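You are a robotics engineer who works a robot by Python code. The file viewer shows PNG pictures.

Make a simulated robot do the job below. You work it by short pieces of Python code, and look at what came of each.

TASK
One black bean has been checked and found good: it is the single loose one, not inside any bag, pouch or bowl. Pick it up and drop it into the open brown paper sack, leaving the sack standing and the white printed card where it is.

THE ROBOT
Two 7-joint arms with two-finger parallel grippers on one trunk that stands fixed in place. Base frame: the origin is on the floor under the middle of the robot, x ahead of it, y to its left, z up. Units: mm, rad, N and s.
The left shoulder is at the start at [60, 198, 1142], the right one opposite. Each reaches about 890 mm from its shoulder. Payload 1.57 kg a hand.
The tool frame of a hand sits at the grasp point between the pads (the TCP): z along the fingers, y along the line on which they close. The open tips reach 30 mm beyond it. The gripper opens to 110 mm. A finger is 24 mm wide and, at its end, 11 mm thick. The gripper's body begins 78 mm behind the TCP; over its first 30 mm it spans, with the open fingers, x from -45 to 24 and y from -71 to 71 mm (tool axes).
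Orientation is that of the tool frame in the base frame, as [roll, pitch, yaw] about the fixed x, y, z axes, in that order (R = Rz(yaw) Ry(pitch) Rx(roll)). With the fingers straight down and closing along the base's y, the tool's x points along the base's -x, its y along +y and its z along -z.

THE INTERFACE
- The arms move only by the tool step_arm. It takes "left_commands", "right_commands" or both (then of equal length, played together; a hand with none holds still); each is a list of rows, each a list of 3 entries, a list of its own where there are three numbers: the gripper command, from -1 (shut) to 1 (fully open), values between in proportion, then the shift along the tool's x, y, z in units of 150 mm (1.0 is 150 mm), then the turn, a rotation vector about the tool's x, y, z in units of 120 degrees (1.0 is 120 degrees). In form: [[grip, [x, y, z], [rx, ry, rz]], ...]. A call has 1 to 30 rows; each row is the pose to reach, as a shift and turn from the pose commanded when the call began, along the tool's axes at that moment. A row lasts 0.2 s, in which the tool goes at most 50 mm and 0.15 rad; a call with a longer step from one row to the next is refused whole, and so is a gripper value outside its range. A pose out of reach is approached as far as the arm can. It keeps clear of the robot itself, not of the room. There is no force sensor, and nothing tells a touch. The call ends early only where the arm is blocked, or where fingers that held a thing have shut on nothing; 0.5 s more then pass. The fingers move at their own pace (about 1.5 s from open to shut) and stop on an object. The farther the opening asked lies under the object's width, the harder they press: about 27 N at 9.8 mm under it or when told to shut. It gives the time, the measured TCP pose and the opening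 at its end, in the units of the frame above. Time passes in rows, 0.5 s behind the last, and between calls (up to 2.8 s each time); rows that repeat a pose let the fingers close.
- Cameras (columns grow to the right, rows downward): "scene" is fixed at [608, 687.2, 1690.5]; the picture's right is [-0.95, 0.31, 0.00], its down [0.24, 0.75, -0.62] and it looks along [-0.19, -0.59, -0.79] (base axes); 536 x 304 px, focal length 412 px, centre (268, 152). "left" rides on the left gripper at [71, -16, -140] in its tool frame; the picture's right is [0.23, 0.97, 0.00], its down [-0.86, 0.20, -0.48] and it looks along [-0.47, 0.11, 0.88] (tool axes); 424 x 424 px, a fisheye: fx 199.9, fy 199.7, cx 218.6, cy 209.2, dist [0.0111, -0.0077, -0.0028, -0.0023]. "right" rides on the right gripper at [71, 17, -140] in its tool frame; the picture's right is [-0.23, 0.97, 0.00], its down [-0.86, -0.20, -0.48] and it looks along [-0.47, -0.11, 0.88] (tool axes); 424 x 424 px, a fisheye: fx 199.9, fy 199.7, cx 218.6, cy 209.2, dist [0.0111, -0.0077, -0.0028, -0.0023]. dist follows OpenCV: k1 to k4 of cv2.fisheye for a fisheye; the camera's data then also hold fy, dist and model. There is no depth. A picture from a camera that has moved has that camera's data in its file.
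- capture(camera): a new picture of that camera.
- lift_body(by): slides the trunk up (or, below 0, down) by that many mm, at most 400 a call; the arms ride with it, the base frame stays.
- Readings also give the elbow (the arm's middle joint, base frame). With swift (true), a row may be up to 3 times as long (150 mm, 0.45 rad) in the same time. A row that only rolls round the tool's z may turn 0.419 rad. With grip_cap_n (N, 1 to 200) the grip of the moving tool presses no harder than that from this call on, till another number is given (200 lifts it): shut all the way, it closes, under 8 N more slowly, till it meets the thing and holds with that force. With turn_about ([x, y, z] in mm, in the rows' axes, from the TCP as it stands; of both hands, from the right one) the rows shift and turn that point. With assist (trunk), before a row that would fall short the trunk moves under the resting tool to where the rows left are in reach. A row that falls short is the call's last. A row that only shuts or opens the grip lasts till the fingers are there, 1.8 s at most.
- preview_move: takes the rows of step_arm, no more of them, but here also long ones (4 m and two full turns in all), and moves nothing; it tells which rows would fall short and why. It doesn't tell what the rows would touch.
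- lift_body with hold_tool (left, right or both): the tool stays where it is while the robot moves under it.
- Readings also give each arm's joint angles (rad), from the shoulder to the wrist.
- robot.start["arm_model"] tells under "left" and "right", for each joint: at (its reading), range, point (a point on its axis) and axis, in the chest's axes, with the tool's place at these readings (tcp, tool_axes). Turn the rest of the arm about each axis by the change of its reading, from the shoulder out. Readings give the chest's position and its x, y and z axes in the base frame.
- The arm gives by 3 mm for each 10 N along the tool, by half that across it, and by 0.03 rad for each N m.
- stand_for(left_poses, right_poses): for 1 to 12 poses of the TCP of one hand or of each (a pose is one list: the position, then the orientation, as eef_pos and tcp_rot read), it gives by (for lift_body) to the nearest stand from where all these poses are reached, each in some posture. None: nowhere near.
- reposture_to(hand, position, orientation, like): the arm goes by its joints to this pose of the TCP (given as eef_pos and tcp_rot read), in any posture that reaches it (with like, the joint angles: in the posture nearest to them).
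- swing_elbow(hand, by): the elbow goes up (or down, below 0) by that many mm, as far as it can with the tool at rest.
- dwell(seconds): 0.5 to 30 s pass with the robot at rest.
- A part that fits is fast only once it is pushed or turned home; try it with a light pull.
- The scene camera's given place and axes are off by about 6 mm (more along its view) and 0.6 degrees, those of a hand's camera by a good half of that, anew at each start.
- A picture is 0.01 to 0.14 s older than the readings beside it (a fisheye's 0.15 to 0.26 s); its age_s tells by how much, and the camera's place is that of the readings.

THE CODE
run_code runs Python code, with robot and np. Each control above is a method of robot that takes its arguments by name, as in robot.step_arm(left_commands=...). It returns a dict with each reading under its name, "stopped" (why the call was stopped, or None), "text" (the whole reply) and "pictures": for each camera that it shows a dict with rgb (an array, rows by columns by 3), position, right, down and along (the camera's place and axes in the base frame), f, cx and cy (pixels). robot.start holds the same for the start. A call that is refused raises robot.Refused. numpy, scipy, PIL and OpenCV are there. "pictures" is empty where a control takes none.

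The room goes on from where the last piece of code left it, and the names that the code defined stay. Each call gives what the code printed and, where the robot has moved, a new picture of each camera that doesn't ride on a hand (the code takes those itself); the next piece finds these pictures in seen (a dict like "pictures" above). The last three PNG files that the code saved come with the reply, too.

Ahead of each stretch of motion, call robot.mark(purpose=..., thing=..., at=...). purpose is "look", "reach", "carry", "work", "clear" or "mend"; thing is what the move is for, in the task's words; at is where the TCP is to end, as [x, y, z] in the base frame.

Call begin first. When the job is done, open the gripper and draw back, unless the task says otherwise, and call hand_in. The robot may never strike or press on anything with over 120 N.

Request:
begin()

```text
The code runs in /workdir/runs/start0.
time_s: 0.0
left_eef_pos: [273.9, 373.7, 1177.9]
left_tcp_rot: [3.141, 0.0, 3.142]
left_grip_width: 109.9
left_joint angles: [0.805, -0.525, 0.312, 2.065, -0.15, 1.405, -0.508]
left_elbow: [-18.8, 203.4, 1441.4]
right_eef_pos: [387.2, 54.8, 1178.9]
right_tcp_rot: [3.141, -0.001, -3.141]
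right_grip_width: 109.7
right_joint angles: [-1.108, 0.389, -0.4, 1.609, -0.112, 1.407, 0.75]
right_elbow: [138.9, -171.8, 1440.4]
trunk travel left (down, up): [-590.0, 0.0]
chest position: [0.2, 1.9, 1142.2]
chest axes: [[1.0, 0.0, -0.0007], [0.0, 1.0, -0.0008], [0.0007, 0.0008, 1.0]]
at 0 s; pictures: scene
```

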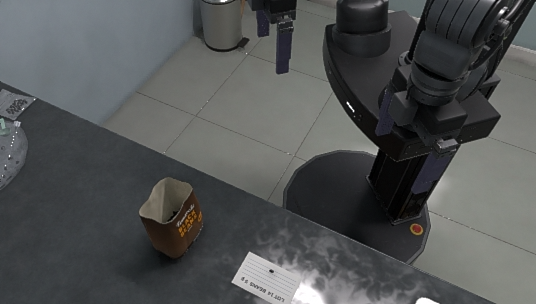

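```python
from PIL import Image
import json
print(robot.start.keys())
print(robot.start['text'] if 'text' in robot.start else '')
print(json.dumps(robot.start['arm_model'],default=str))
P={}
for c in ['scene','left','right']:
    r=robot.capture(camera=c)
    p=r['pictures'][c]; P[c]=p
    print(c,{k:v for k,v in p.items() if k!='rgb'})
    im=Image.fromarray(p['rgb']); s=3 if c=='scene' else 2
    im.resize((im.width*s,im.height*s),Image.LANCZOS).save(f'{c}.png')
```

```text
dict_keys(['stopped', 'text', 'time_s', 'left_eef_pos', 'left_tcp_rot', 'left_grip_width', 'left_joint angles', 'left_elbow', 'right_eef_pos', 'right_tcp_rot', 'right_grip_width', 'right_joint angles', 'right_elbow', 'trunk travel left (down, up)', 'chest position', 'chest axes', 'pictures', 'arm_model'])
time_s: 0.0
left_eef_pos: [273.9, 373.7, 1177.9]
left_tcp_rot: [3.141, 0.0, 3.142]
left_grip_width: 109.9
left_joint angles: [0.805, -0.525, 0.312, 2.065, -0.15, 1.405, -0.508]
left_elbow: [-18.8, 203.4, 1441.4]
right_eef_pos: [387.2, 54.8, 1178.9]
right_tcp_rot: [3.141, -0.001, -3.141]
right_grip_width: 109.7
right_joint angles: [-1.108, 0.389, -0.4, 1.609, -0.112, 1.407, 0.75]
right_elbow: [138.9, -171.8, 1440.4]
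trunk travel left (down, up): [-590.0, 0.0]
chest position: [0.2, 1.9, 1142.2]
chest axes: [[1.0, 0.0, -0.0007], [0.0, 1.0, -0.0008], [0.0007, 0.0008, 1.0]]
{"left": {"at": [0.80495, -0.52569, 0.31241, 2.0656, -0.14957, 1.40551, -0.50719], "range": [[-2.25147, 2.25147], [-1.46608, 2.05949], [-2.56563, 2.56563], [0.03491, 2.56563], [-2.86234, 2.86234], [-1.41372, 1.41372], [-3.00197, 3.00197]], "point": [[59.3, 142.7, -150.2], [59.2, 197.6, 0.4], [27.0, 193.5, 86.9], [-19.5, 202.8, 300.3], [75.4, 261.7, 318.0], [271.9, 370.8, 280.7], [271.9, 370.9, 210.7]], "axis": [[-0.0006, 0.3422, 0.9396], [-0.7206, 0.6513, -0.2377], [0.3485, 0.0439, -0.9363], [-0.5016, 0.8526, -0.1467], [-0.8624, -0.4791, 0.1637], [-0.4856, 0.8742, 0.0004], [-0.0006, -0.0008, 1.0]], "slides": [false, false, false, false, false, false, false], "tcp": [272.0, 371.0, 37.7], "tool_axes": [[-1.0, 0.0002, -0.0006], [0.0002, 1.0, 0.0008], [0.0006, 0.0008, -1.0]]}, "right": {"at": [-1.10881, 0.38938, -0.39898, 1.6085, -0.11205, 1.40656, 0.75102], "range": [[-2.25147, 2.25147], [-1.46608, 2.05949], [-2.56563, 2.56563], [0.03491, 2.56563], [-2.86234, 2.86234], [-1.41372, 1.41372], [-3.00197, 3.00197]], "point": [[59.3, -144.2, -150.4], [59.2, -199.3, 0.1], [74.8, -199.2, 91.2], [137.4, -174.6, 299.2], [221.8, -101.4, 317.2], [386.0, 52.1, 280.1], [385.9, 52.3, 210.1]], "axis": [[0.0006, 0.3436, -0.9391], [-0.8953, 0.4186, 0.1526], [0.1686, 0.0013, 0.9857], [-0.6648, 0.7385, 0.1127], [0.7209, 0.6738, -0.1625], [-0.6825, 0.7309, 0.0025], [-0.0009, 0.0026, -1.0]], "slides": [false, false, false, false, false, false, false], "tcp": [385.8, 52.7, 37.1], "tool_axes": [[-1.0, -0.0002, 0.0009], [-0.0002, 1.0, 0.0026], [-0.0009, 0.0026, -1.0]]}}
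scene {'position': array([ 608. ,  687.2, 1690.5]), 'right': array([-0.9516,  0.3075,  0.    ]), 'down': array([ 0.2418,  0.7482, -0.6178]), 'along': array([-0.19  , -0.5879, -0.7863]), 'f': 412.0, 'cx': 268.0, 'cy': 152.0, 'age_s': 0.086}
left {'position': array([ 202.8,  357.4, 1317.8]), 'right': array([-2.272e-01,  9.739e-01, -6.000e-04]), 'down': array([0.8556, 0.1999, 0.4775]), 'along': array([ 0.4651,  0.108 , -0.8786]), 'f': 199.9, 'cx': 218.6, 'cy': 209.2, 'fy': 199.7, 'dist': array([ 0.0111, -0.0077, -0.0028, -0.0023]), 'model': 'fisheye', 'age_s': 0.201}
right {'position': array([ 318.1,   71.3, 1317.4]), 'right': array([2.264e-01, 9.740e-01, 2.000e-04]), 'down': array([ 0.857 , -0.1992,  0.4752]), 'along': array([ 0.463 , -0.1074, -0.8798]), 'f': 199.9, 'cx': 218.6, 'cy': 209.2, 'fy': 199.7, 'dist': array([ 0.0111, -0.0077, -0.0028, -0.0023]), 'model': 'fisheye', 'age_s': 0.206}
at 0 s; pictures: scene.png, left.png, right.png
```

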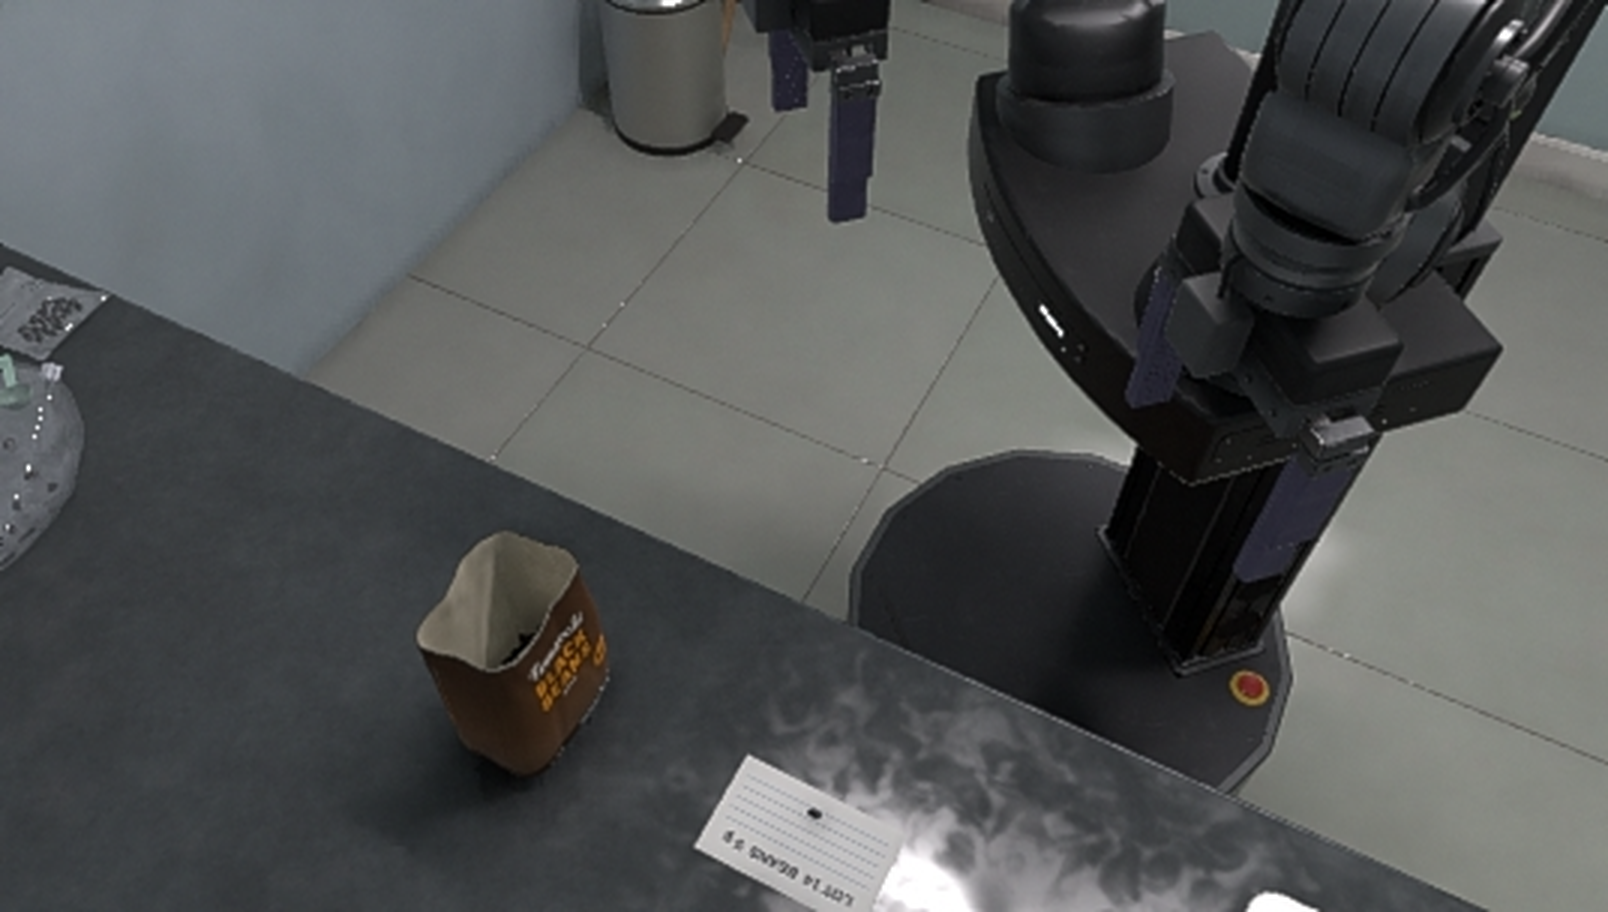

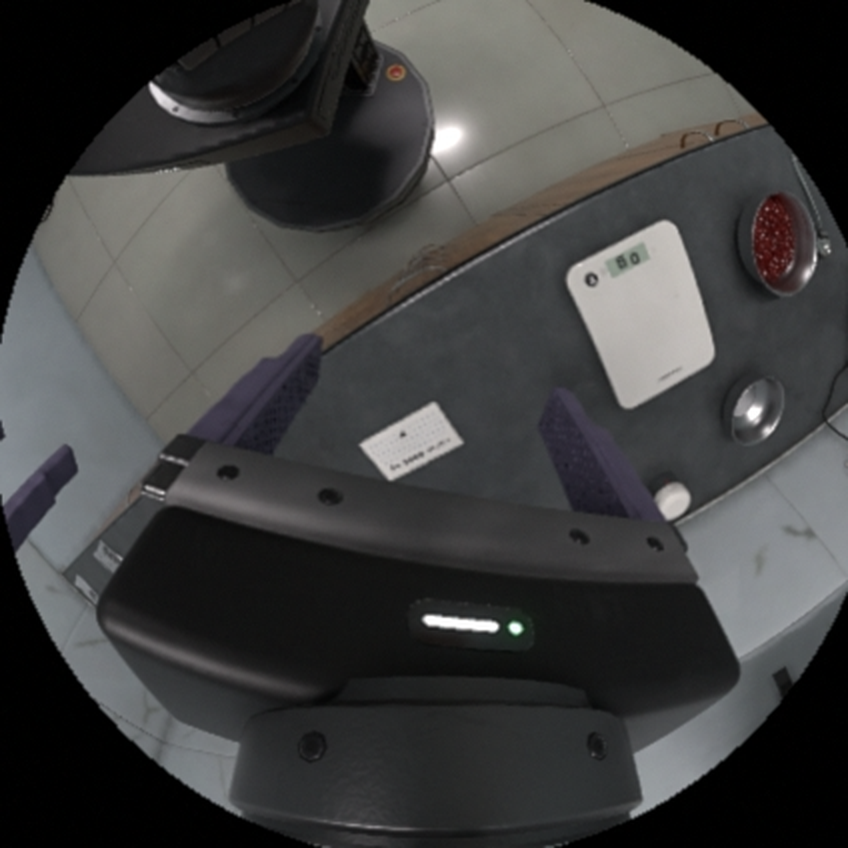

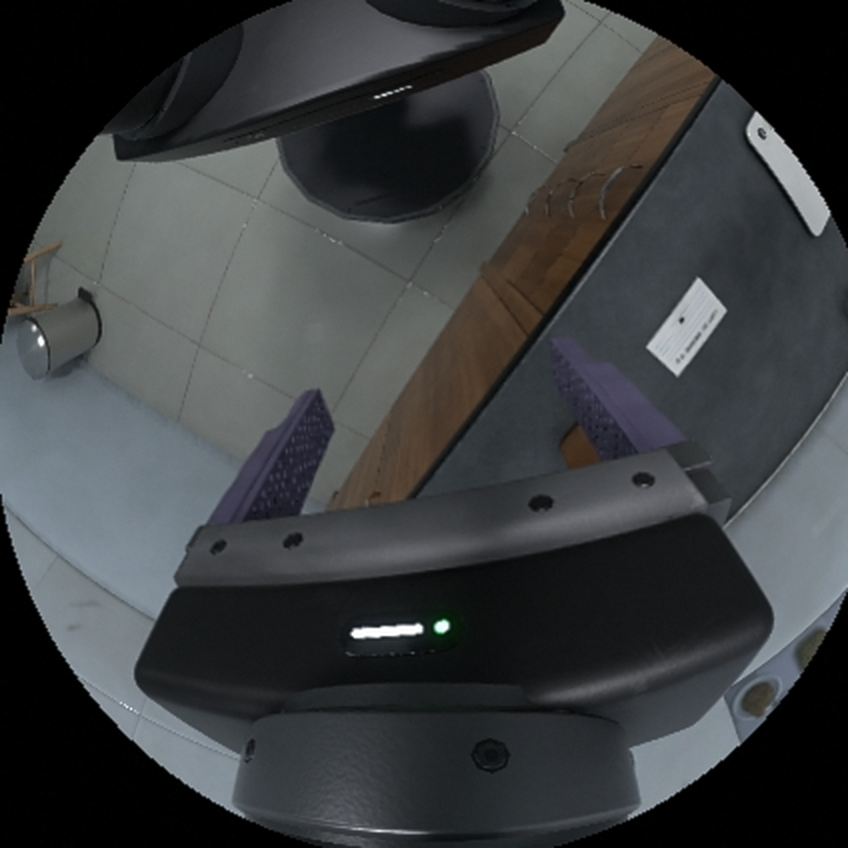

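```python
import cv2
from scipy.spatial.transform import Rotation as Rot
def ray(p,u,v):
    if p.get('model')=='fisheye':
        K=np.array([[p['f'],0,p['cx']],[0,p['fy'],p['cy']],[0,0,1.]])
        x,y=cv2.fisheye.undistortPoints(np.array([[[u,v]]],float),K,np.array(p['dist'],float))[0,0]
    else:
        x=(u-p['cx'])/p['f'];y=(v-p['cy'])/p['f']
    d=x*np.array(p['right'])+y*np.array(p['down'])+np.array(p['along'])
    return np.array(p['position'],float),d/np.linalg.norm(d)
def proj(p,X):
    d=np.array(X,float)-p['position']
    c=np.array([d@p['right'],d@p['down'],d@p['along']])
    if p.get('model')=='fisheye':
        r=np.hypot(c[0],c[1]);th=np.arctan2(r,c[2]);k=p['dist']
        td=th*(1+k[0]*th**2+k[1]*th**4+k[2]*th**6+k[3]*th**8)
        return np.array([p['cx']+p['f']*td*c[0]/r,p['cy']+p['fy']*td*c[1]/r])
    return np.array([p['cx']+p['f']*c[0]/c[2],p['cy']+p['f']*c[1]/c[2]])
def tri(rays):
    A=np.zeros((3,3));b=np.zeros(3)
    for o,d in rays:
        M=np.eye(3)-np.outer(d,d);A+=M;b+=M@o
    X=np.linalg.solve(A,b)
    return X,[round(float(np.linalg.norm(np.cross(X-o,d))),1) for o,d in rays]
def onz(p,u,v,z):
    o,d=ray(p,u,v);return o+d*(z-o[2])/d[2]
def crop(p,u0,v0,u1,v1,s,name):
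    im=Image.fromarray(p['rgb']).crop((u0,v0,u1,v1)); im=im.resize((im.width*s,im.height*s),Image.BICUBIC); im.save(name); return im
crop(P['scene'],220,240,320,304,10,'a.png')
crop(P['left'],170,190,240,250,12,'b.png')
crop(P['right'],310,130,380,200,12,'c.png')
```

```text
at 0 s; pictures: a.png, b.png, c.png
```

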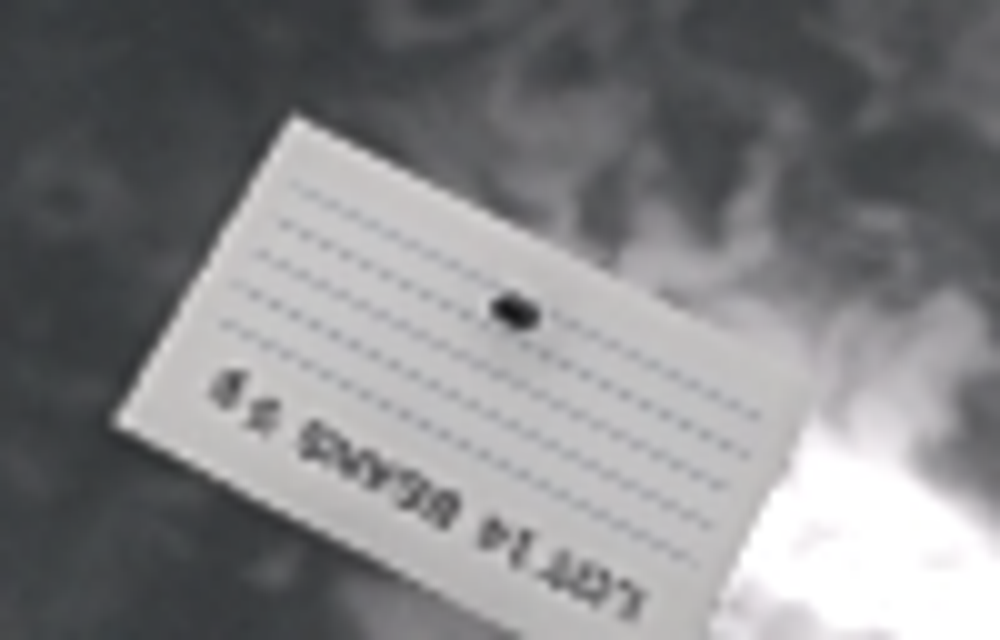

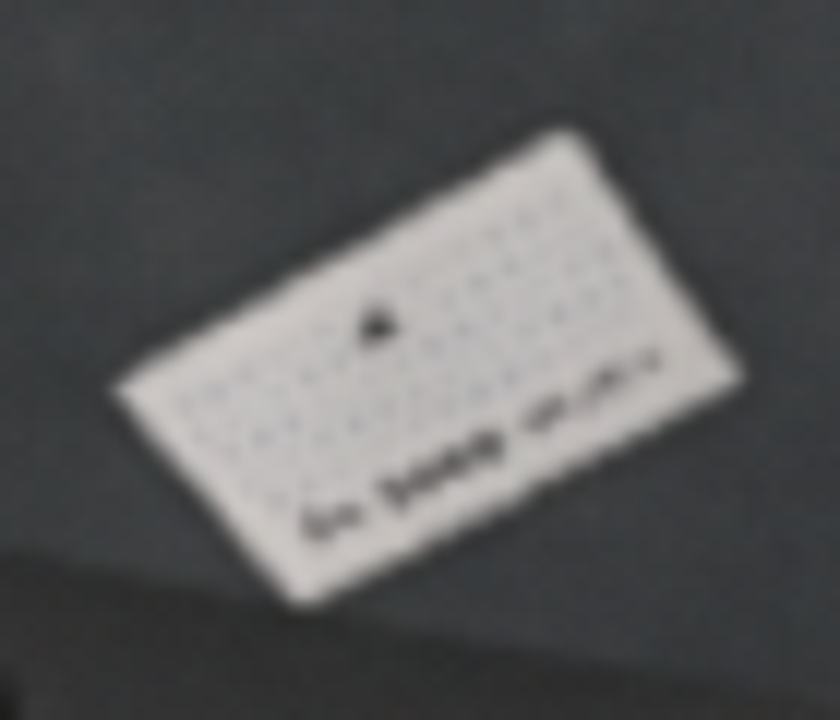

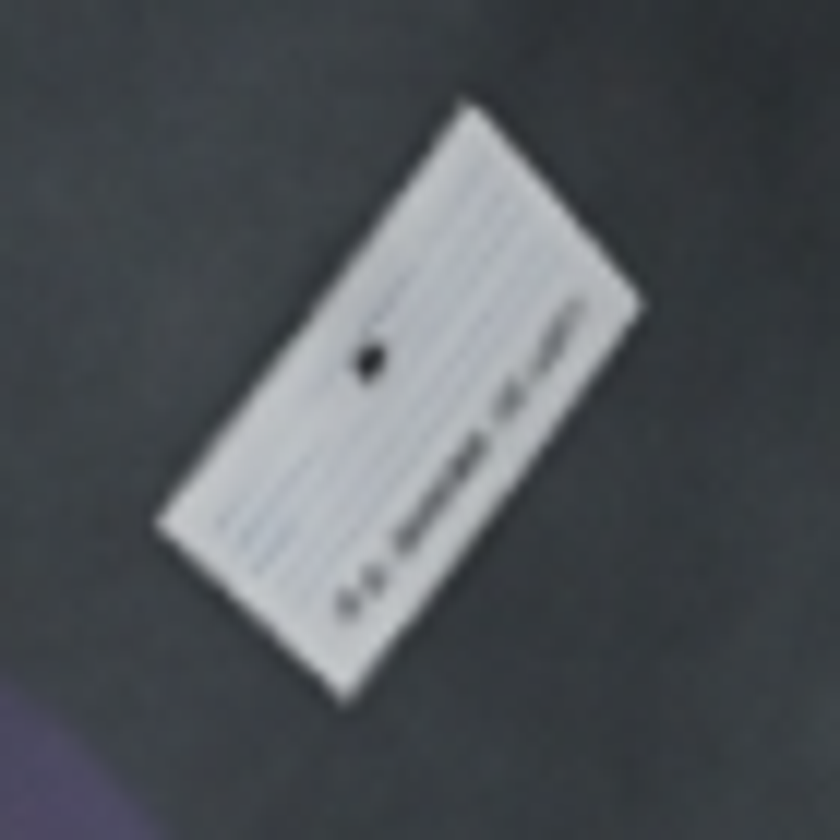

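```python
def cs(x,y): return (220+x/10-.5,240+y/10-.5)
def cl(x,y): return (170+x/12-.5,190+y/12-.5)
def cr(x,y): return (310+x/12-.5,130+y/12-.5)
obs={'bean':(cs(515,312),cl(377,326),cr(369,362)),
'A':(cs(294,111),cl(106,388),cr(154,522)),
'B':(cs(109,425),cl(299,614),cr(345,706)),
'C':(None,cl(750,378),cr(648,304)),
'D':(cs(818,383),cl(570,122),cr(468,95))}
for k,(s,l,r) in obs.items():
    R=[ray(P['left'],*l),ray(P['right'],*r)]
    print(k,'LR',tri(R))
    if s: print(k,'all',tri(R+[ray(P['scene'],*s)]))
crop(P['scene'],120,165,220,275,9,'a.png')
crop(P['right'],260,190,340,260,10,'b.png')
```

```text
bean LR (array([493.84974479, 374.2151256 , 836.71738014]), [1.7, 1.7])
bean all (array([492.49431417, 368.84001935, 844.67854853]), [6.5, 1.2, 7.2])
A LR (array([523.84247152, 313.4232371 , 838.69374383]), [0.8, 0.8])
A all (array([524.07289555, 309.75999591, 843.35916676]), [5.1, 2.2, 7.1])
B LR (array([582.65958406, 370.05102105, 835.0505062 ]), [0.9, 0.9])
B all (array([580.8183371 , 365.14385703, 841.96159339]), [5.8, 1.6, 7.2])
C LR (array([490.63909501, 463.98123859, 832.98988401]), [2.2, 2.2])
D LR (array([433.64681774, 406.82147065, 834.03129422]), [2.1, 2.1])
D all (array([434.36375603, 401.47535363, 840.2400305 ]), [6.7, 2.0, 8.0])
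at 0 s; pictures: a.png, b.png
```

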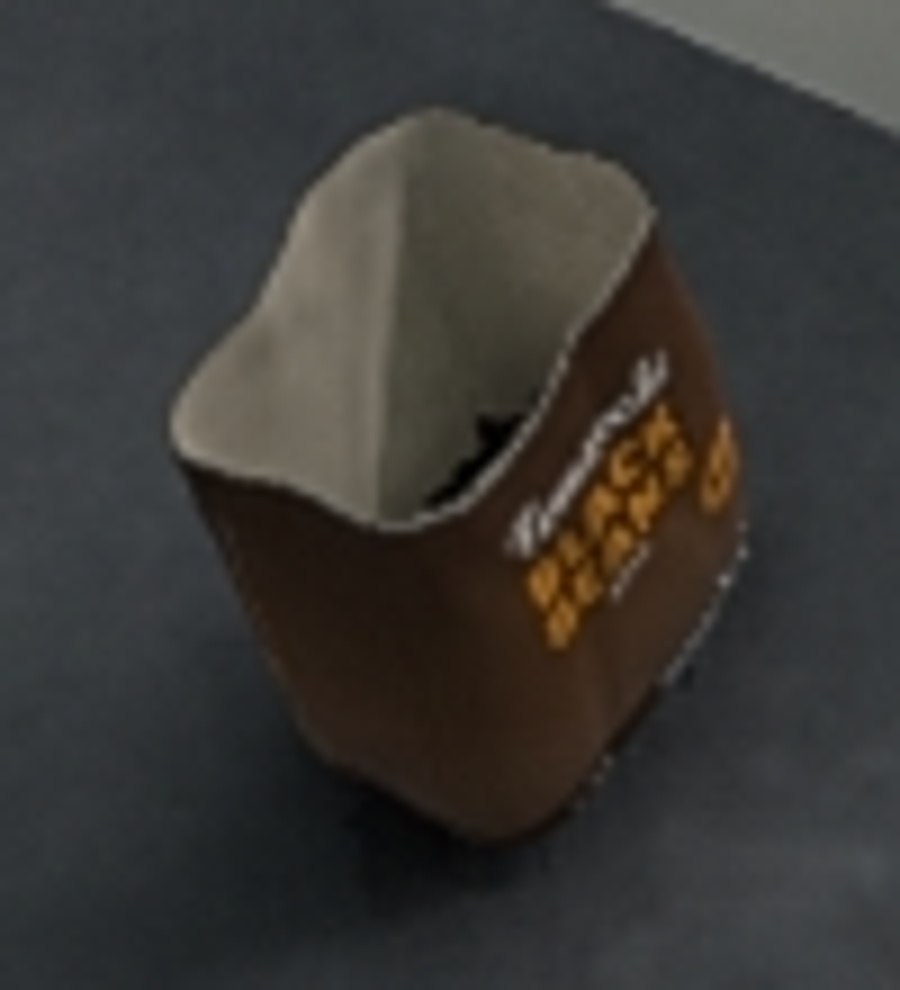

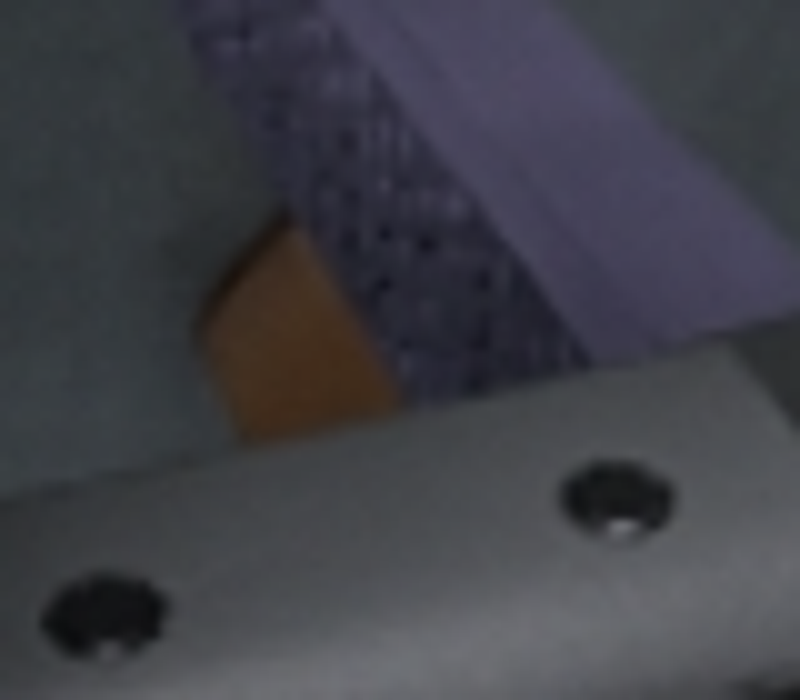

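```python
np.set_printoptions(precision=2,suppress=True)
def blob(p,u,v,rad,z,thr=0.25):
    g=p['rgb'].astype(float).mean(2)
    ui,vi=int(round(u)),int(round(v))
    sub=g[vi-rad:vi+rad+1,ui-rad:ui+rad+1]
    bg=np.median(sub); w=np.clip((bg-sub)/(bg-sub.min())-thr,0,None)
    pts=[];ws=[];uv=[]
    for j in range(sub.shape[0]):
        for i in range(sub.shape[1]):
            if w[j,i]>0:
                pts.append(onz(p,ui-rad+i,vi-rad+j,z)[:2]);ws.append(w[j,i]);uv.append((ui-rad+i,vi-rad+j))
    pts=np.array(pts);ws=np.array(ws);m=np.average(pts,0,ws);C=np.cov(pts.T,aweights=ws)
    e,V=np.linalg.eigh(C)
    return np.average(uv,0,ws),m,4*np.sqrt(e),np.degrees(np.arctan2(V[1,1],V[0,1]))%180
for c,o in zip(['scene','left','right'],obs['bean']):
    print(c,blob(P[c],*o,5,840))
def ca(x,y): return (120+x/9-.5,165+y/9-.5)
S=P['scene']
for k in 'ABD': print(k,onz(S,*obs[k][0],836))
print('bottom',[onz(S,*ca(*q),838) for q in [(490,845),(310,745),(745,560)]])
for z in [940,960,980,1000]:
    q=np.array([onz(S,*ca(*q),z) for q in [(175,440),(420,110),(650,195),(420,525)]])
    print(z,q[:,:2].tolist().__repr__()[:0],q[:,:2].round(0).tolist(),q.mean(0))
print(onz(P['right'],260+19.5,190+33,838),onz(P['right'],260+28.5,190+21,838))
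```

```text
scene (array([271.04, 270.81]), array([495.76, 361.03]), array([ 6.52, 10.78]), np.float64(138.86264495468987))
left (array([200.59, 216.51]), array([489.74, 372.58]), array([ 9.59, 23.19]), np.float64(52.17001376563704))
right (array([338.78, 158.37]), array([489.95, 368.31]), array([ 8.61, 44.57]), np.float64(49.90700208217865))
A [527.49 300.18 836.  ]
B [584.61 356.38 836.  ]
D [438.77 393.94 836.  ]
bottom [array([688.83, 268.18, 838.  ]), array([726.68, 228.46, 838.  ]), array([613.36, 211.53, 838.  ])]
940  [[731.0, 198.0], [662.0, 123.0], [614.0, 165.0], [681.0, 237.0]] [672.03 180.72 940.  ]
960  [[728.0, 211.0], [661.0, 138.0], [613.0, 179.0], [679.0, 249.0]] [670.32 194.22 960.  ]
980  [[725.0, 224.0], [660.0, 153.0], [613.0, 193.0], [677.0, 261.0]] [668.62 207.72 980.  ]
1000  [[721.0, 237.0], [658.0, 168.0], [613.0, 207.0], [675.0, 273.0]] [ 666.91  221.21 1000.  ]
[655.56 176.06 838.  ] [621.26 205.73 838.  ]
at 0 s; pictures: none, as the robot has not moved
```

```python
def Rdown(deg):  # tool y (closing line) at deg in the base xy plane
    a=np.radians(deg); y=np.array([np.cos(a),np.sin(a),0]); z=np.array([0,0,-1.]); return np.c_[np.cross(y,z),y,z]
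def gcmd(w): return float(np.clip(w/55-1,-1,1))
cur={'p':np.array(robot.start['left_eef_pos'],float),'R':Rot.from_euler('xyz',robot.start['left_tcp_rot']).as_matrix(),'w':110.}
def rows_for(poses):
    out=[]
    for p,R,w in poses:
        d=cur['R'].T@(np.array(p)-cur['p'])/150
        rv=Rot.from_matrix(cur['R'].T@R).as_rotvec()/np.radians(120)
        out.append([gcmd(w),[float(x) for x in d],[float(x) for x in rv]])
    return out
def ease(t): return t*t*(3-2*t)
def bez(ctrl,t):
    c=[np.array(x,float) for x in ctrl]
    while len(c)>1: c=[(1-t)*a+t*b for a,b in zip(c,c[1:])]
    return c[0]
def path(ctrl,R1,w1,n):
    ctrl=[cur['p']]+list(ctrl)
    ts=np.linspace(0,1,400);pts=np.array([bez(ctrl,t) for t in ts]);L=np.r_[0,np.cumsum(np.linalg.norm(np.diff(pts,axis=0),axis=1))]
    rv=Rot.from_matrix(cur['R'].T@R1).as_rotvec()
    out=[]
    for i in range(1,n+1):
        s=ease(i/n); t=np.interp(s*L[-1],L,ts) if L[-1]>1e-6 else s
        out.append((bez(ctrl,t),cur['R']@Rot.from_rotvec(rv*s).as_matrix(),cur['w']+(w1-cur['w'])*s))
    return out
log=[]
def go(poses,**kw):
    r=robot.step_arm(left_commands=rows_for(poses),**kw)
    cur['p'],cur['R'],cur['w']=np.array(poses[-1][0],float),poses[-1][1],poses[-1][2]
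    print(r['text']); log.append(r); return r
R1=Rdown(49)
ps=path([[470,371,1130],[493,371,955]],R1,36,14)
print(np.array([p for p,_,_ in ps]))
print(robot.preview_move(left_commands=rows_for(ps+[([493,371,868],R1,36),([493,371,1060],R1,36),([668,220,1060],R1,36),([668,220,1010],R1,36)]))['text'])
crop(P['left'],90,155,180,235,10,'a.png');crop(P['left'],255,185,345,265,10,'b.png')
```

```text
[[ 278.64  373.63 1176.72]
 [ 291.85  373.45 1173.15]
 [ 311.91  373.18 1166.87]
 [ 337.03  372.84 1157.33]
 [ 365.23  372.46 1143.83]
 [ 394.28  372.08 1125.79]
 [ 421.78  371.74 1103.11]
 [ 445.51  371.45 1076.52]
 [ 464.04  371.24 1047.79]
 [ 477.08  371.11 1019.38]
 [ 485.35  371.04  993.82]
 [ 490.05  371.01  973.34]
 [ 492.33  371.    959.84]
 [ 493.    371.    955.  ]]
left hand would fall short: row 17 (row 17: joint 6 at its end (1 is at the shoulder); short by 21.0 mm and 0.0 rad; another posture of the arm reaches the last pose; with assist the robot looks for a place from which the rows are in reach)
at 0 s; pictures: scene, a.png, b.png
```

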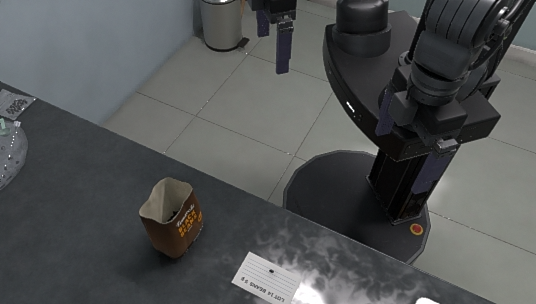

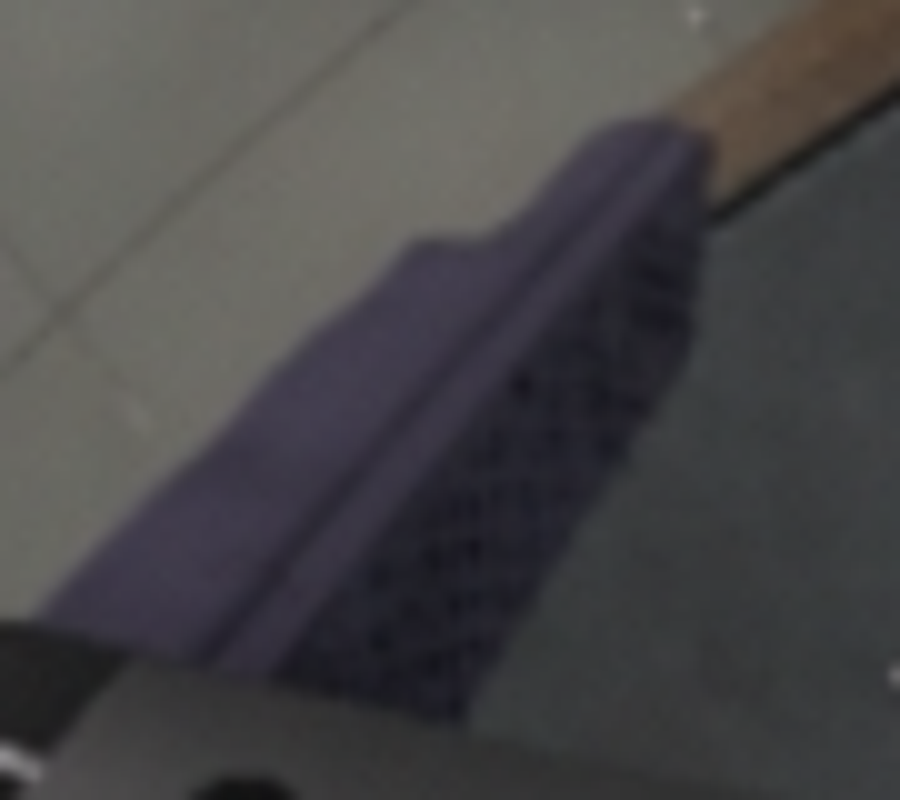

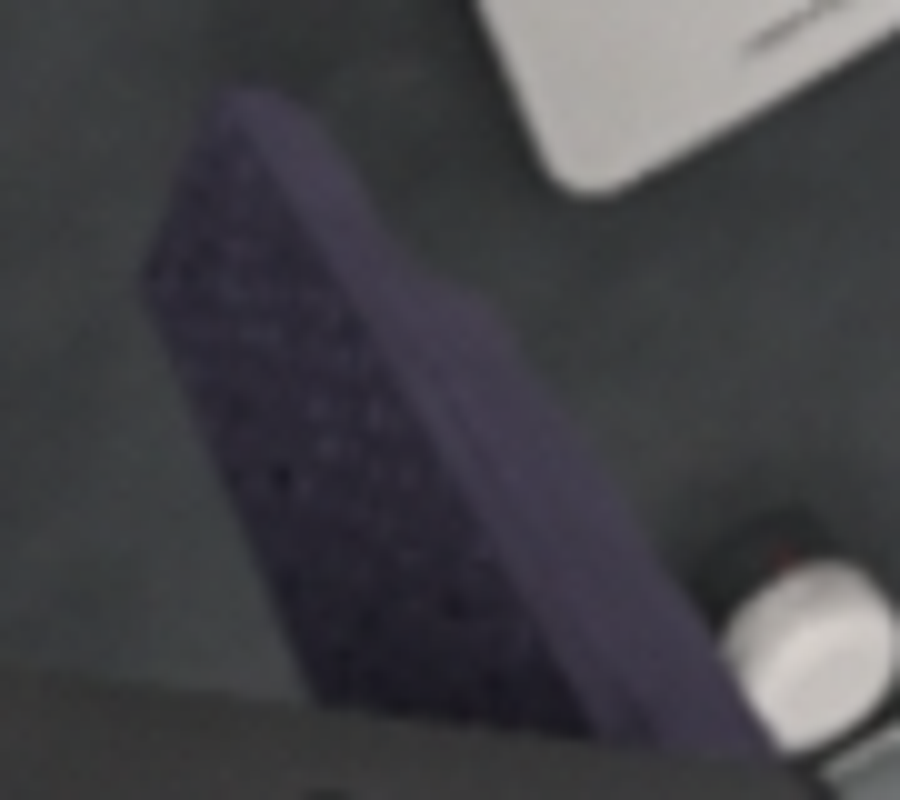

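```python
L0=P['left']
for y in (-55,55):
    for x in (12,-12):
        q=proj(L0,cur['p']+cur['R']@np.array([x,y,30.]))
        print(x,y,q,(q+.5-(np.array([90,155]) if y<0 else np.array([255,185])))*10)
for lean in (5,10,15):
    R2=Rot.from_rotvec([0,-np.radians(lean),0]).as_matrix()@R1
    print(lean,R2[:,2],robot.preview_move(left_commands=rows_for(ps+[([493,371,868],R1,36),([493,371,1000],R1,36),([560,320,1070],R2,36),([665,220,1070],R2,36),([665,220,1015],R2,36),([650,230,1120],R2,36)]))['text'])
```

```text
12 -55 [161.95 166.71] [724.47 122.14]
-12 -55 [159.14 190.52] [696.39 360.17]
12 55 [277.58 192.08] [230.76  75.81]
-12 55 [269.32 213.43] [148.17 289.25]
5 [ 0.09  0.   -1.  ] left hand would fall short: row 20 (row 20: joint 6 at its end (1 is at the shoulder); short by 6.0 mm and 0.0 rad; no clear posture reaches the last pose from here; it does with the tool turned by [0.192, -0.175, 0.017] rad about the base axes; with assist the robot looks for a place from which the rows are in reach)
10 [ 0.17  0.   -0.98] every row is in reach
15 [ 0.26  0.   -0.97] every row is in reach
at 0 s; pictures: scene
```

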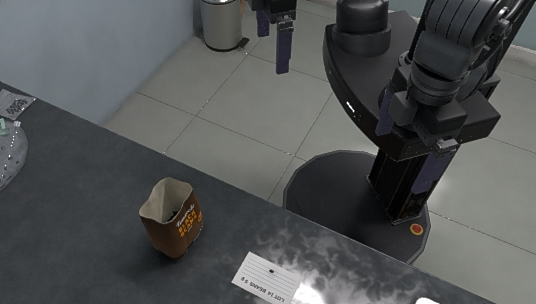

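```python
robot.mark(purpose='reach',thing='the loose black bean',at=[493,371,869])
r=go(ps)
c1=robot.capture(camera='left');L1=c1['pictures']['left'];print({k:v for k,v in L1.items() if k!='rgb'})
crop(L1,0,0,424,424,2,'a.png');crop(L1,150,130,290,270,7,'b.png')
```

```text
time_s: 3.9
left_eef_pos: [491.7, 368.0, 957.3]
left_tcp_rot: [-3.138, -0.001, 2.425]
left_grip_width: 37.2
left_joint angles: [0.705, 0.443, 0.485, 1.758, -0.656, 0.997, -0.618]
left_elbow: [193.0, 375.2, 1358.9]
right_eef_pos: [386.4, 54.7, 1178.8]
right_tcp_rot: [-3.141, -0.003, -3.141]
right_grip_width: 109.7
right_joint angles: [-1.11, 0.389, -0.398, 1.609, -0.112, 1.407, 0.752]
right_elbow: [138.9, -171.8, 1440.4]
left joints allow a turn about the tool's z of: [2.618, -3.84]
trunk travel left (down, up): [-590.0, 0.0]
chest position: [0.5, 1.1, 1141.1]
chest axes: [[1.0, 0.0, -0.0014], [0.0, 1.0, -0.001], [0.0014, 0.001, 1.0]]
{'position': array([ 427.3,  402.7, 1096.9]), 'right': array([ 0.47,  0.88, -0.  ]), 'down': array([ 0.78, -0.41,  0.48]), 'along': array([ 0.42, -0.22, -0.88]), 'f': 199.9, 'cx': 218.6, 'cy': 209.2, 'fy': 199.7, 'dist': array([ 0.01, -0.01, -0.  , -0.  ]), 'model': 'fisheye', 'age_s': 0.192}
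at 4 s; pictures: scene, a.png, b.png
```

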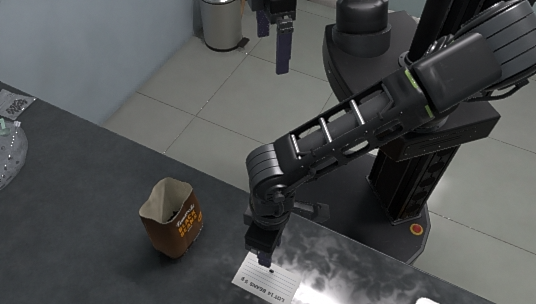

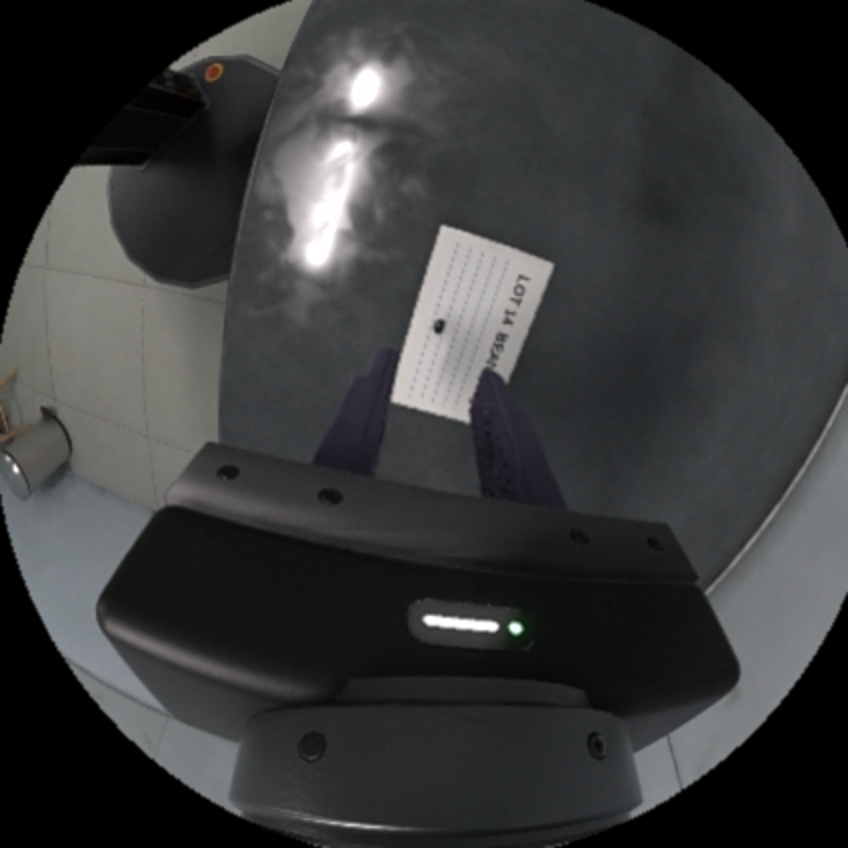

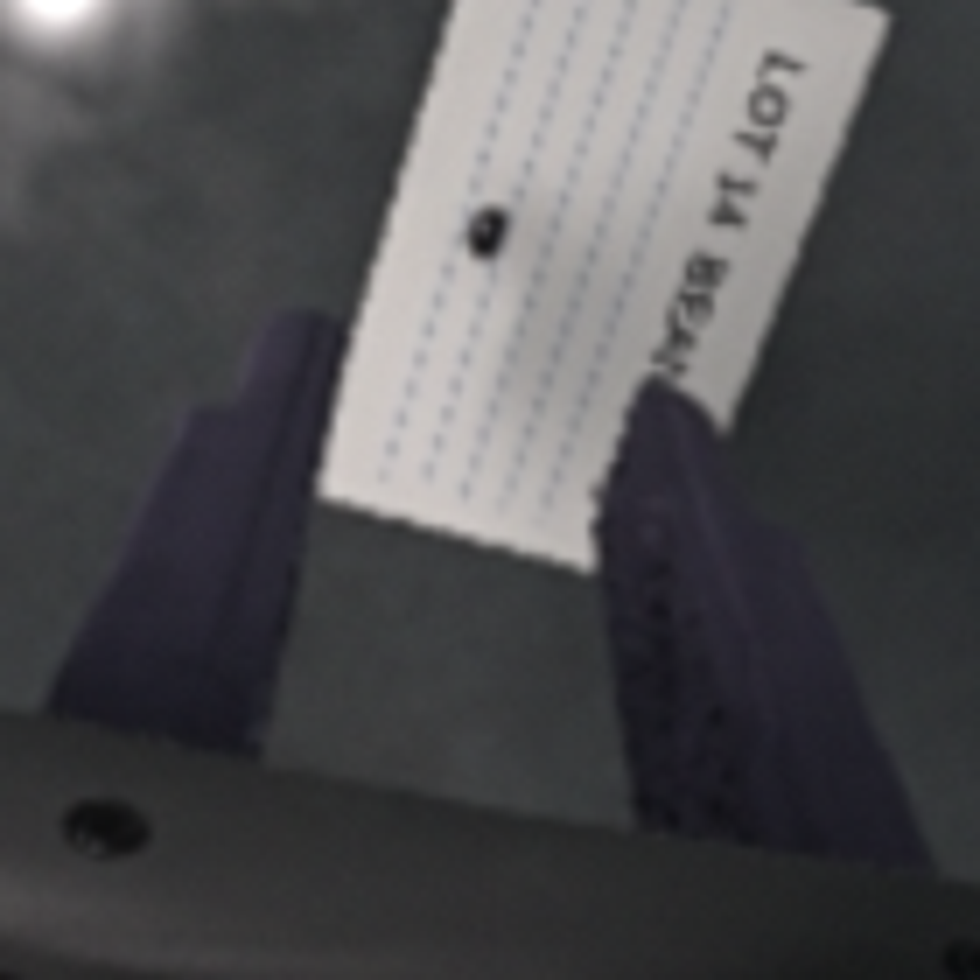

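```python
print(c1['text'])
from scipy.ndimage import map_coordinates
from scipy.optimize import least_squares
def lin(p):
    return p['rgb'].astype(float).mean(2)
def edge_pts(p,Xa,Xb,t0=0.1,t1=0.9,n=30,rad=4,mincon=60):
    g=lin(p);out=[]
    for t in np.linspace(t0,t1,n):
        X=Xa+(Xb-Xa)*t;q=proj(p,X);d=proj(p,X+(Xb-Xa)*0.01)-q;d/=np.linalg.norm(d);nn=np.array([-d[1],d[0]])
        for it in range(2):
            s=np.arange(-rad,rad+.01,.1)
            pr=map_coordinates(g,[q[1]+s*nn[1],q[0]+s*nn[0]],order=1)
            a,b=pr[:8].mean(),pr[-8:].mean()
            if abs(a-b)<mincon: q=None;break
            m=(a+b)/2;i=np.where((pr[:-1]-m)*(pr[1:]-m)<=0)[0]
            if len(i)!=1: q=None;break
            i=i[0];q=q+nn*(s[i]+.1*(m-pr[i])/(pr[i+1]-pr[i]))
        if q is not None: out.append(q)
    return np.array(out)
def card(p,uv,z=836,rng={}):
    X={k:onz(p,*uv[k],z) for k in 'ABCD'};lines={};E={}
    for a,b in ['AB','BC','CD','DA']:
        e=edge_pts(p,X[a],X[b],*rng.get(a+b,(0.1,0.9)));E[a+b]=e
        W=np.array([onz(p,*q,z)[:2] for q in e]);m=W.mean(0);u,s,vt=np.linalg.svd(W-m);lines[a+b]=(vt[1],vt[1]@m)
    out={}
    for k,(l1,l2) in zip('ABCD',[('DA','AB'),('AB','BC'),('BC','CD'),('CD','DA')]):
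        xy=np.linalg.solve(np.array([lines[l1][0],lines[l2][0]]),np.array([lines[l1][1],lines[l2][1]]));out[k]=np.r_[xy,z]
    print({k:v[:2] for k,v in out.items()},[round(np.linalg.norm(out[a]-out[b]),1) for a,b in ['AB','BC','CD','DA']],[len(e) for e in E.values()])
    return {k:proj(p,v) for k,v in out.items()},E
C0,E0=card(L0,{k:obs[k][1] for k in 'ABCD'})
CR,ER=card(P['right'],{k:obs[k][2] for k in 'ABCD'})
C1,E1=card(L1,{'A':(194.5,200.3),'B':(243,213),'C':(276.7,131.3),'D':(220.5,112)},rng={'AB':(.08,.7),'BC':(.35,.92),'DA':(.08,.65)})
for k in 'ABCD': print(k,tri([ray(L0,*C0[k]),ray(L1,*C1[k])]),tri([ray(P['right'],*CR[k]),ray(L1,*C1[k])]))
b1=blob(L1,219.2,162.8,6,839,0.4);print(b1)
b0=blob(L0,*obs['bean'][1],2,839,0.3);print(b0)
print(tri([ray(L0,*b0[0]),ray(L1,*b1[0])]))
crop(L1,204,148,236,180,24,'a.png')
crop(seen['scene'],220,220,320,304,10,'b.png')
S1=seen['scene']
```

```text
taken
{'A': array([523.58, 314.15]), 'B': array([579.87, 369.97]), 'C': array([487.44, 460.68]), 'D': array([432.18, 405.94])} [np.float64(79.3), np.float64(129.5), np.float64(77.8), np.float64(129.5)] [30, 30, 30, 30]
{'A': array([526.19, 315.42]), 'B': array([582.23, 370.58]), 'C': array([491.92, 462.59]), 'D': array([436.16, 407.26])} [np.float64(78.6), np.float64(128.9), np.float64(78.6), np.float64(128.6)] [30, 30, 30, 30]
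{'A': array([521.15, 310.91]), 'B': array([576.07, 365.84]), 'C': array([484.83, 457.45]), 'D': array([429.83, 402.85])} [np.float64(77.7), np.float64(129.3), np.float64(77.5), np.float64(129.6)] [30, 30, 30, 30]
A (array([517.27, 314.76, 846.  ]), [0.4, 0.4]) (array([521.51, 312.4 , 841.5 ]), [2.2, 2.2])
B (array([563.65, 369.14, 857.2 ]), [0.4, 0.4]) (array([576.3 , 366.44, 841.19]), [2.8, 2.8])
C (array([483.47, 457.71, 842.42]), [1.6, 1.6]) (array([485.51, 454.81, 845.91]), [2.9, 2.9])
D (array([429.52, 404.09, 842.12]), [1.3, 1.3]) (array([431.96, 402.1 , 844.44]), [2.3, 2.3])
(array([219.29, 162.97]), array([489.  , 370.18]), array([5.84, 9.72]), np.float64(129.78676526737954))
(array([200.96, 216.83]), array([491.12, 373.8 ]), array([7.23, 8.87]), np.float64(127.87095641368148))
(array([486.3 , 372.43, 848.03]), [1.2, 1.2])
at 4 s; pictures: a.png, b.png
```

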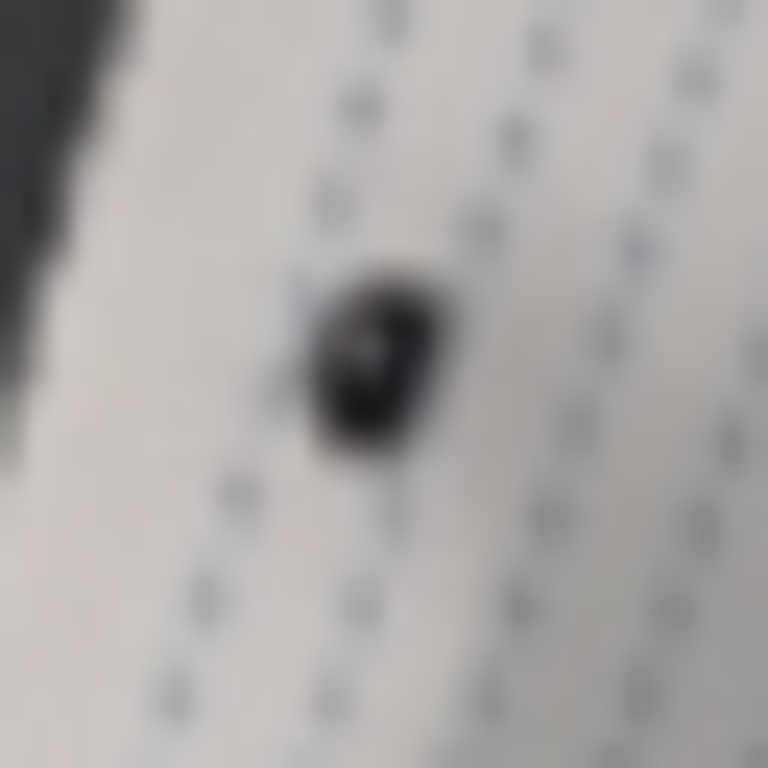

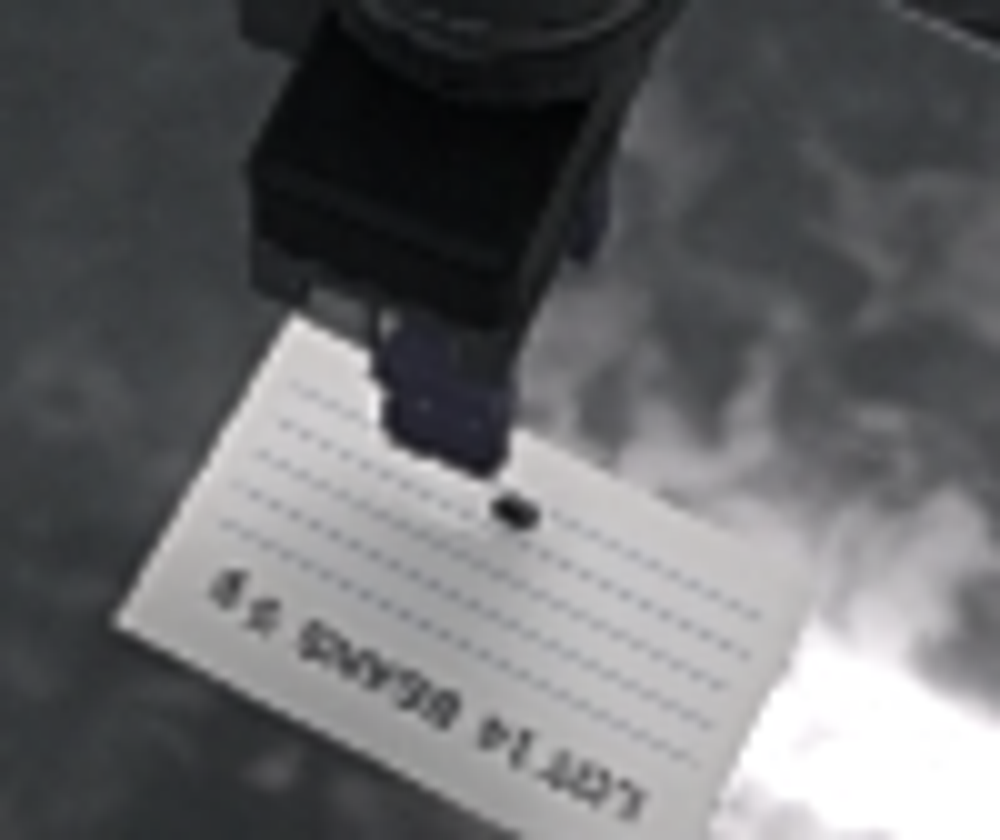

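```python
off=np.array([-1.4,-2.4,2.2])   # reading minus my commanded pose
R1=Rdown(43)
robot.mark(purpose='reach',thing='the loose black bean',at=[488,370,871])
r=go(path([np.array([488,370.5,888])-off],R1,24,6))
c2=robot.capture(camera='left');L2=c2['pictures']['left'];print({k:v for k,v in L2.items() if k!='rgb'})
RR2=robot.capture(camera='right')['pictures']['right']
crop(L2,0,0,424,424,2,'a.png');crop(L2,180,145,260,225,12,'b.png');crop(RR2,310,130,380,200,12,'c.png')
```

```text
time_s: 5.4
left_eef_pos: [488.2, 370.1, 887.3]
left_tcp_rot: [-3.135, 0.001, 2.322]
left_grip_width: 24.1
left_joint angles: [0.71, 0.569, 0.426, 1.777, -0.756, 0.866, -0.667]
left_elbow: [216.5, 389.5, 1331.6]
right_eef_pos: [386.5, 54.7, 1178.8]
right_tcp_rot: [-3.141, -0.003, -3.141]
right_grip_width: 109.7
right_joint angles: [-1.11, 0.387, -0.398, 1.609, -0.112, 1.407, 0.752]
right_elbow: [140.0, -174.0, 1440.5]
left joints allow a turn about the tool's z of: [2.618, -4.712]
trunk travel left (down, up): [-590.0, 0.0]
chest position: [0.6, 1.2, 1141.1]
chest axes: [[1.0, 0.0, -0.0015], [0.0, 1.0, -0.0012], [0.0015, 0.0012, 1.0]]
{'position': array([ 429.4,  411.9, 1027.4]), 'right': array([ 0.56,  0.83, -0.01]), 'down': array([ 0.73, -0.49,  0.48]), 'along': array([ 0.39, -0.27, -0.88]), 'f': 199.9, 'cx': 218.6, 'cy': 209.2, 'fy': 199.7, 'dist': array([ 0.01, -0.01, -0.  , -0.  ]), 'model': 'fisheye', 'age_s': 0.172}
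at 5 s; pictures: scene, a.png, b.png, c.png
```

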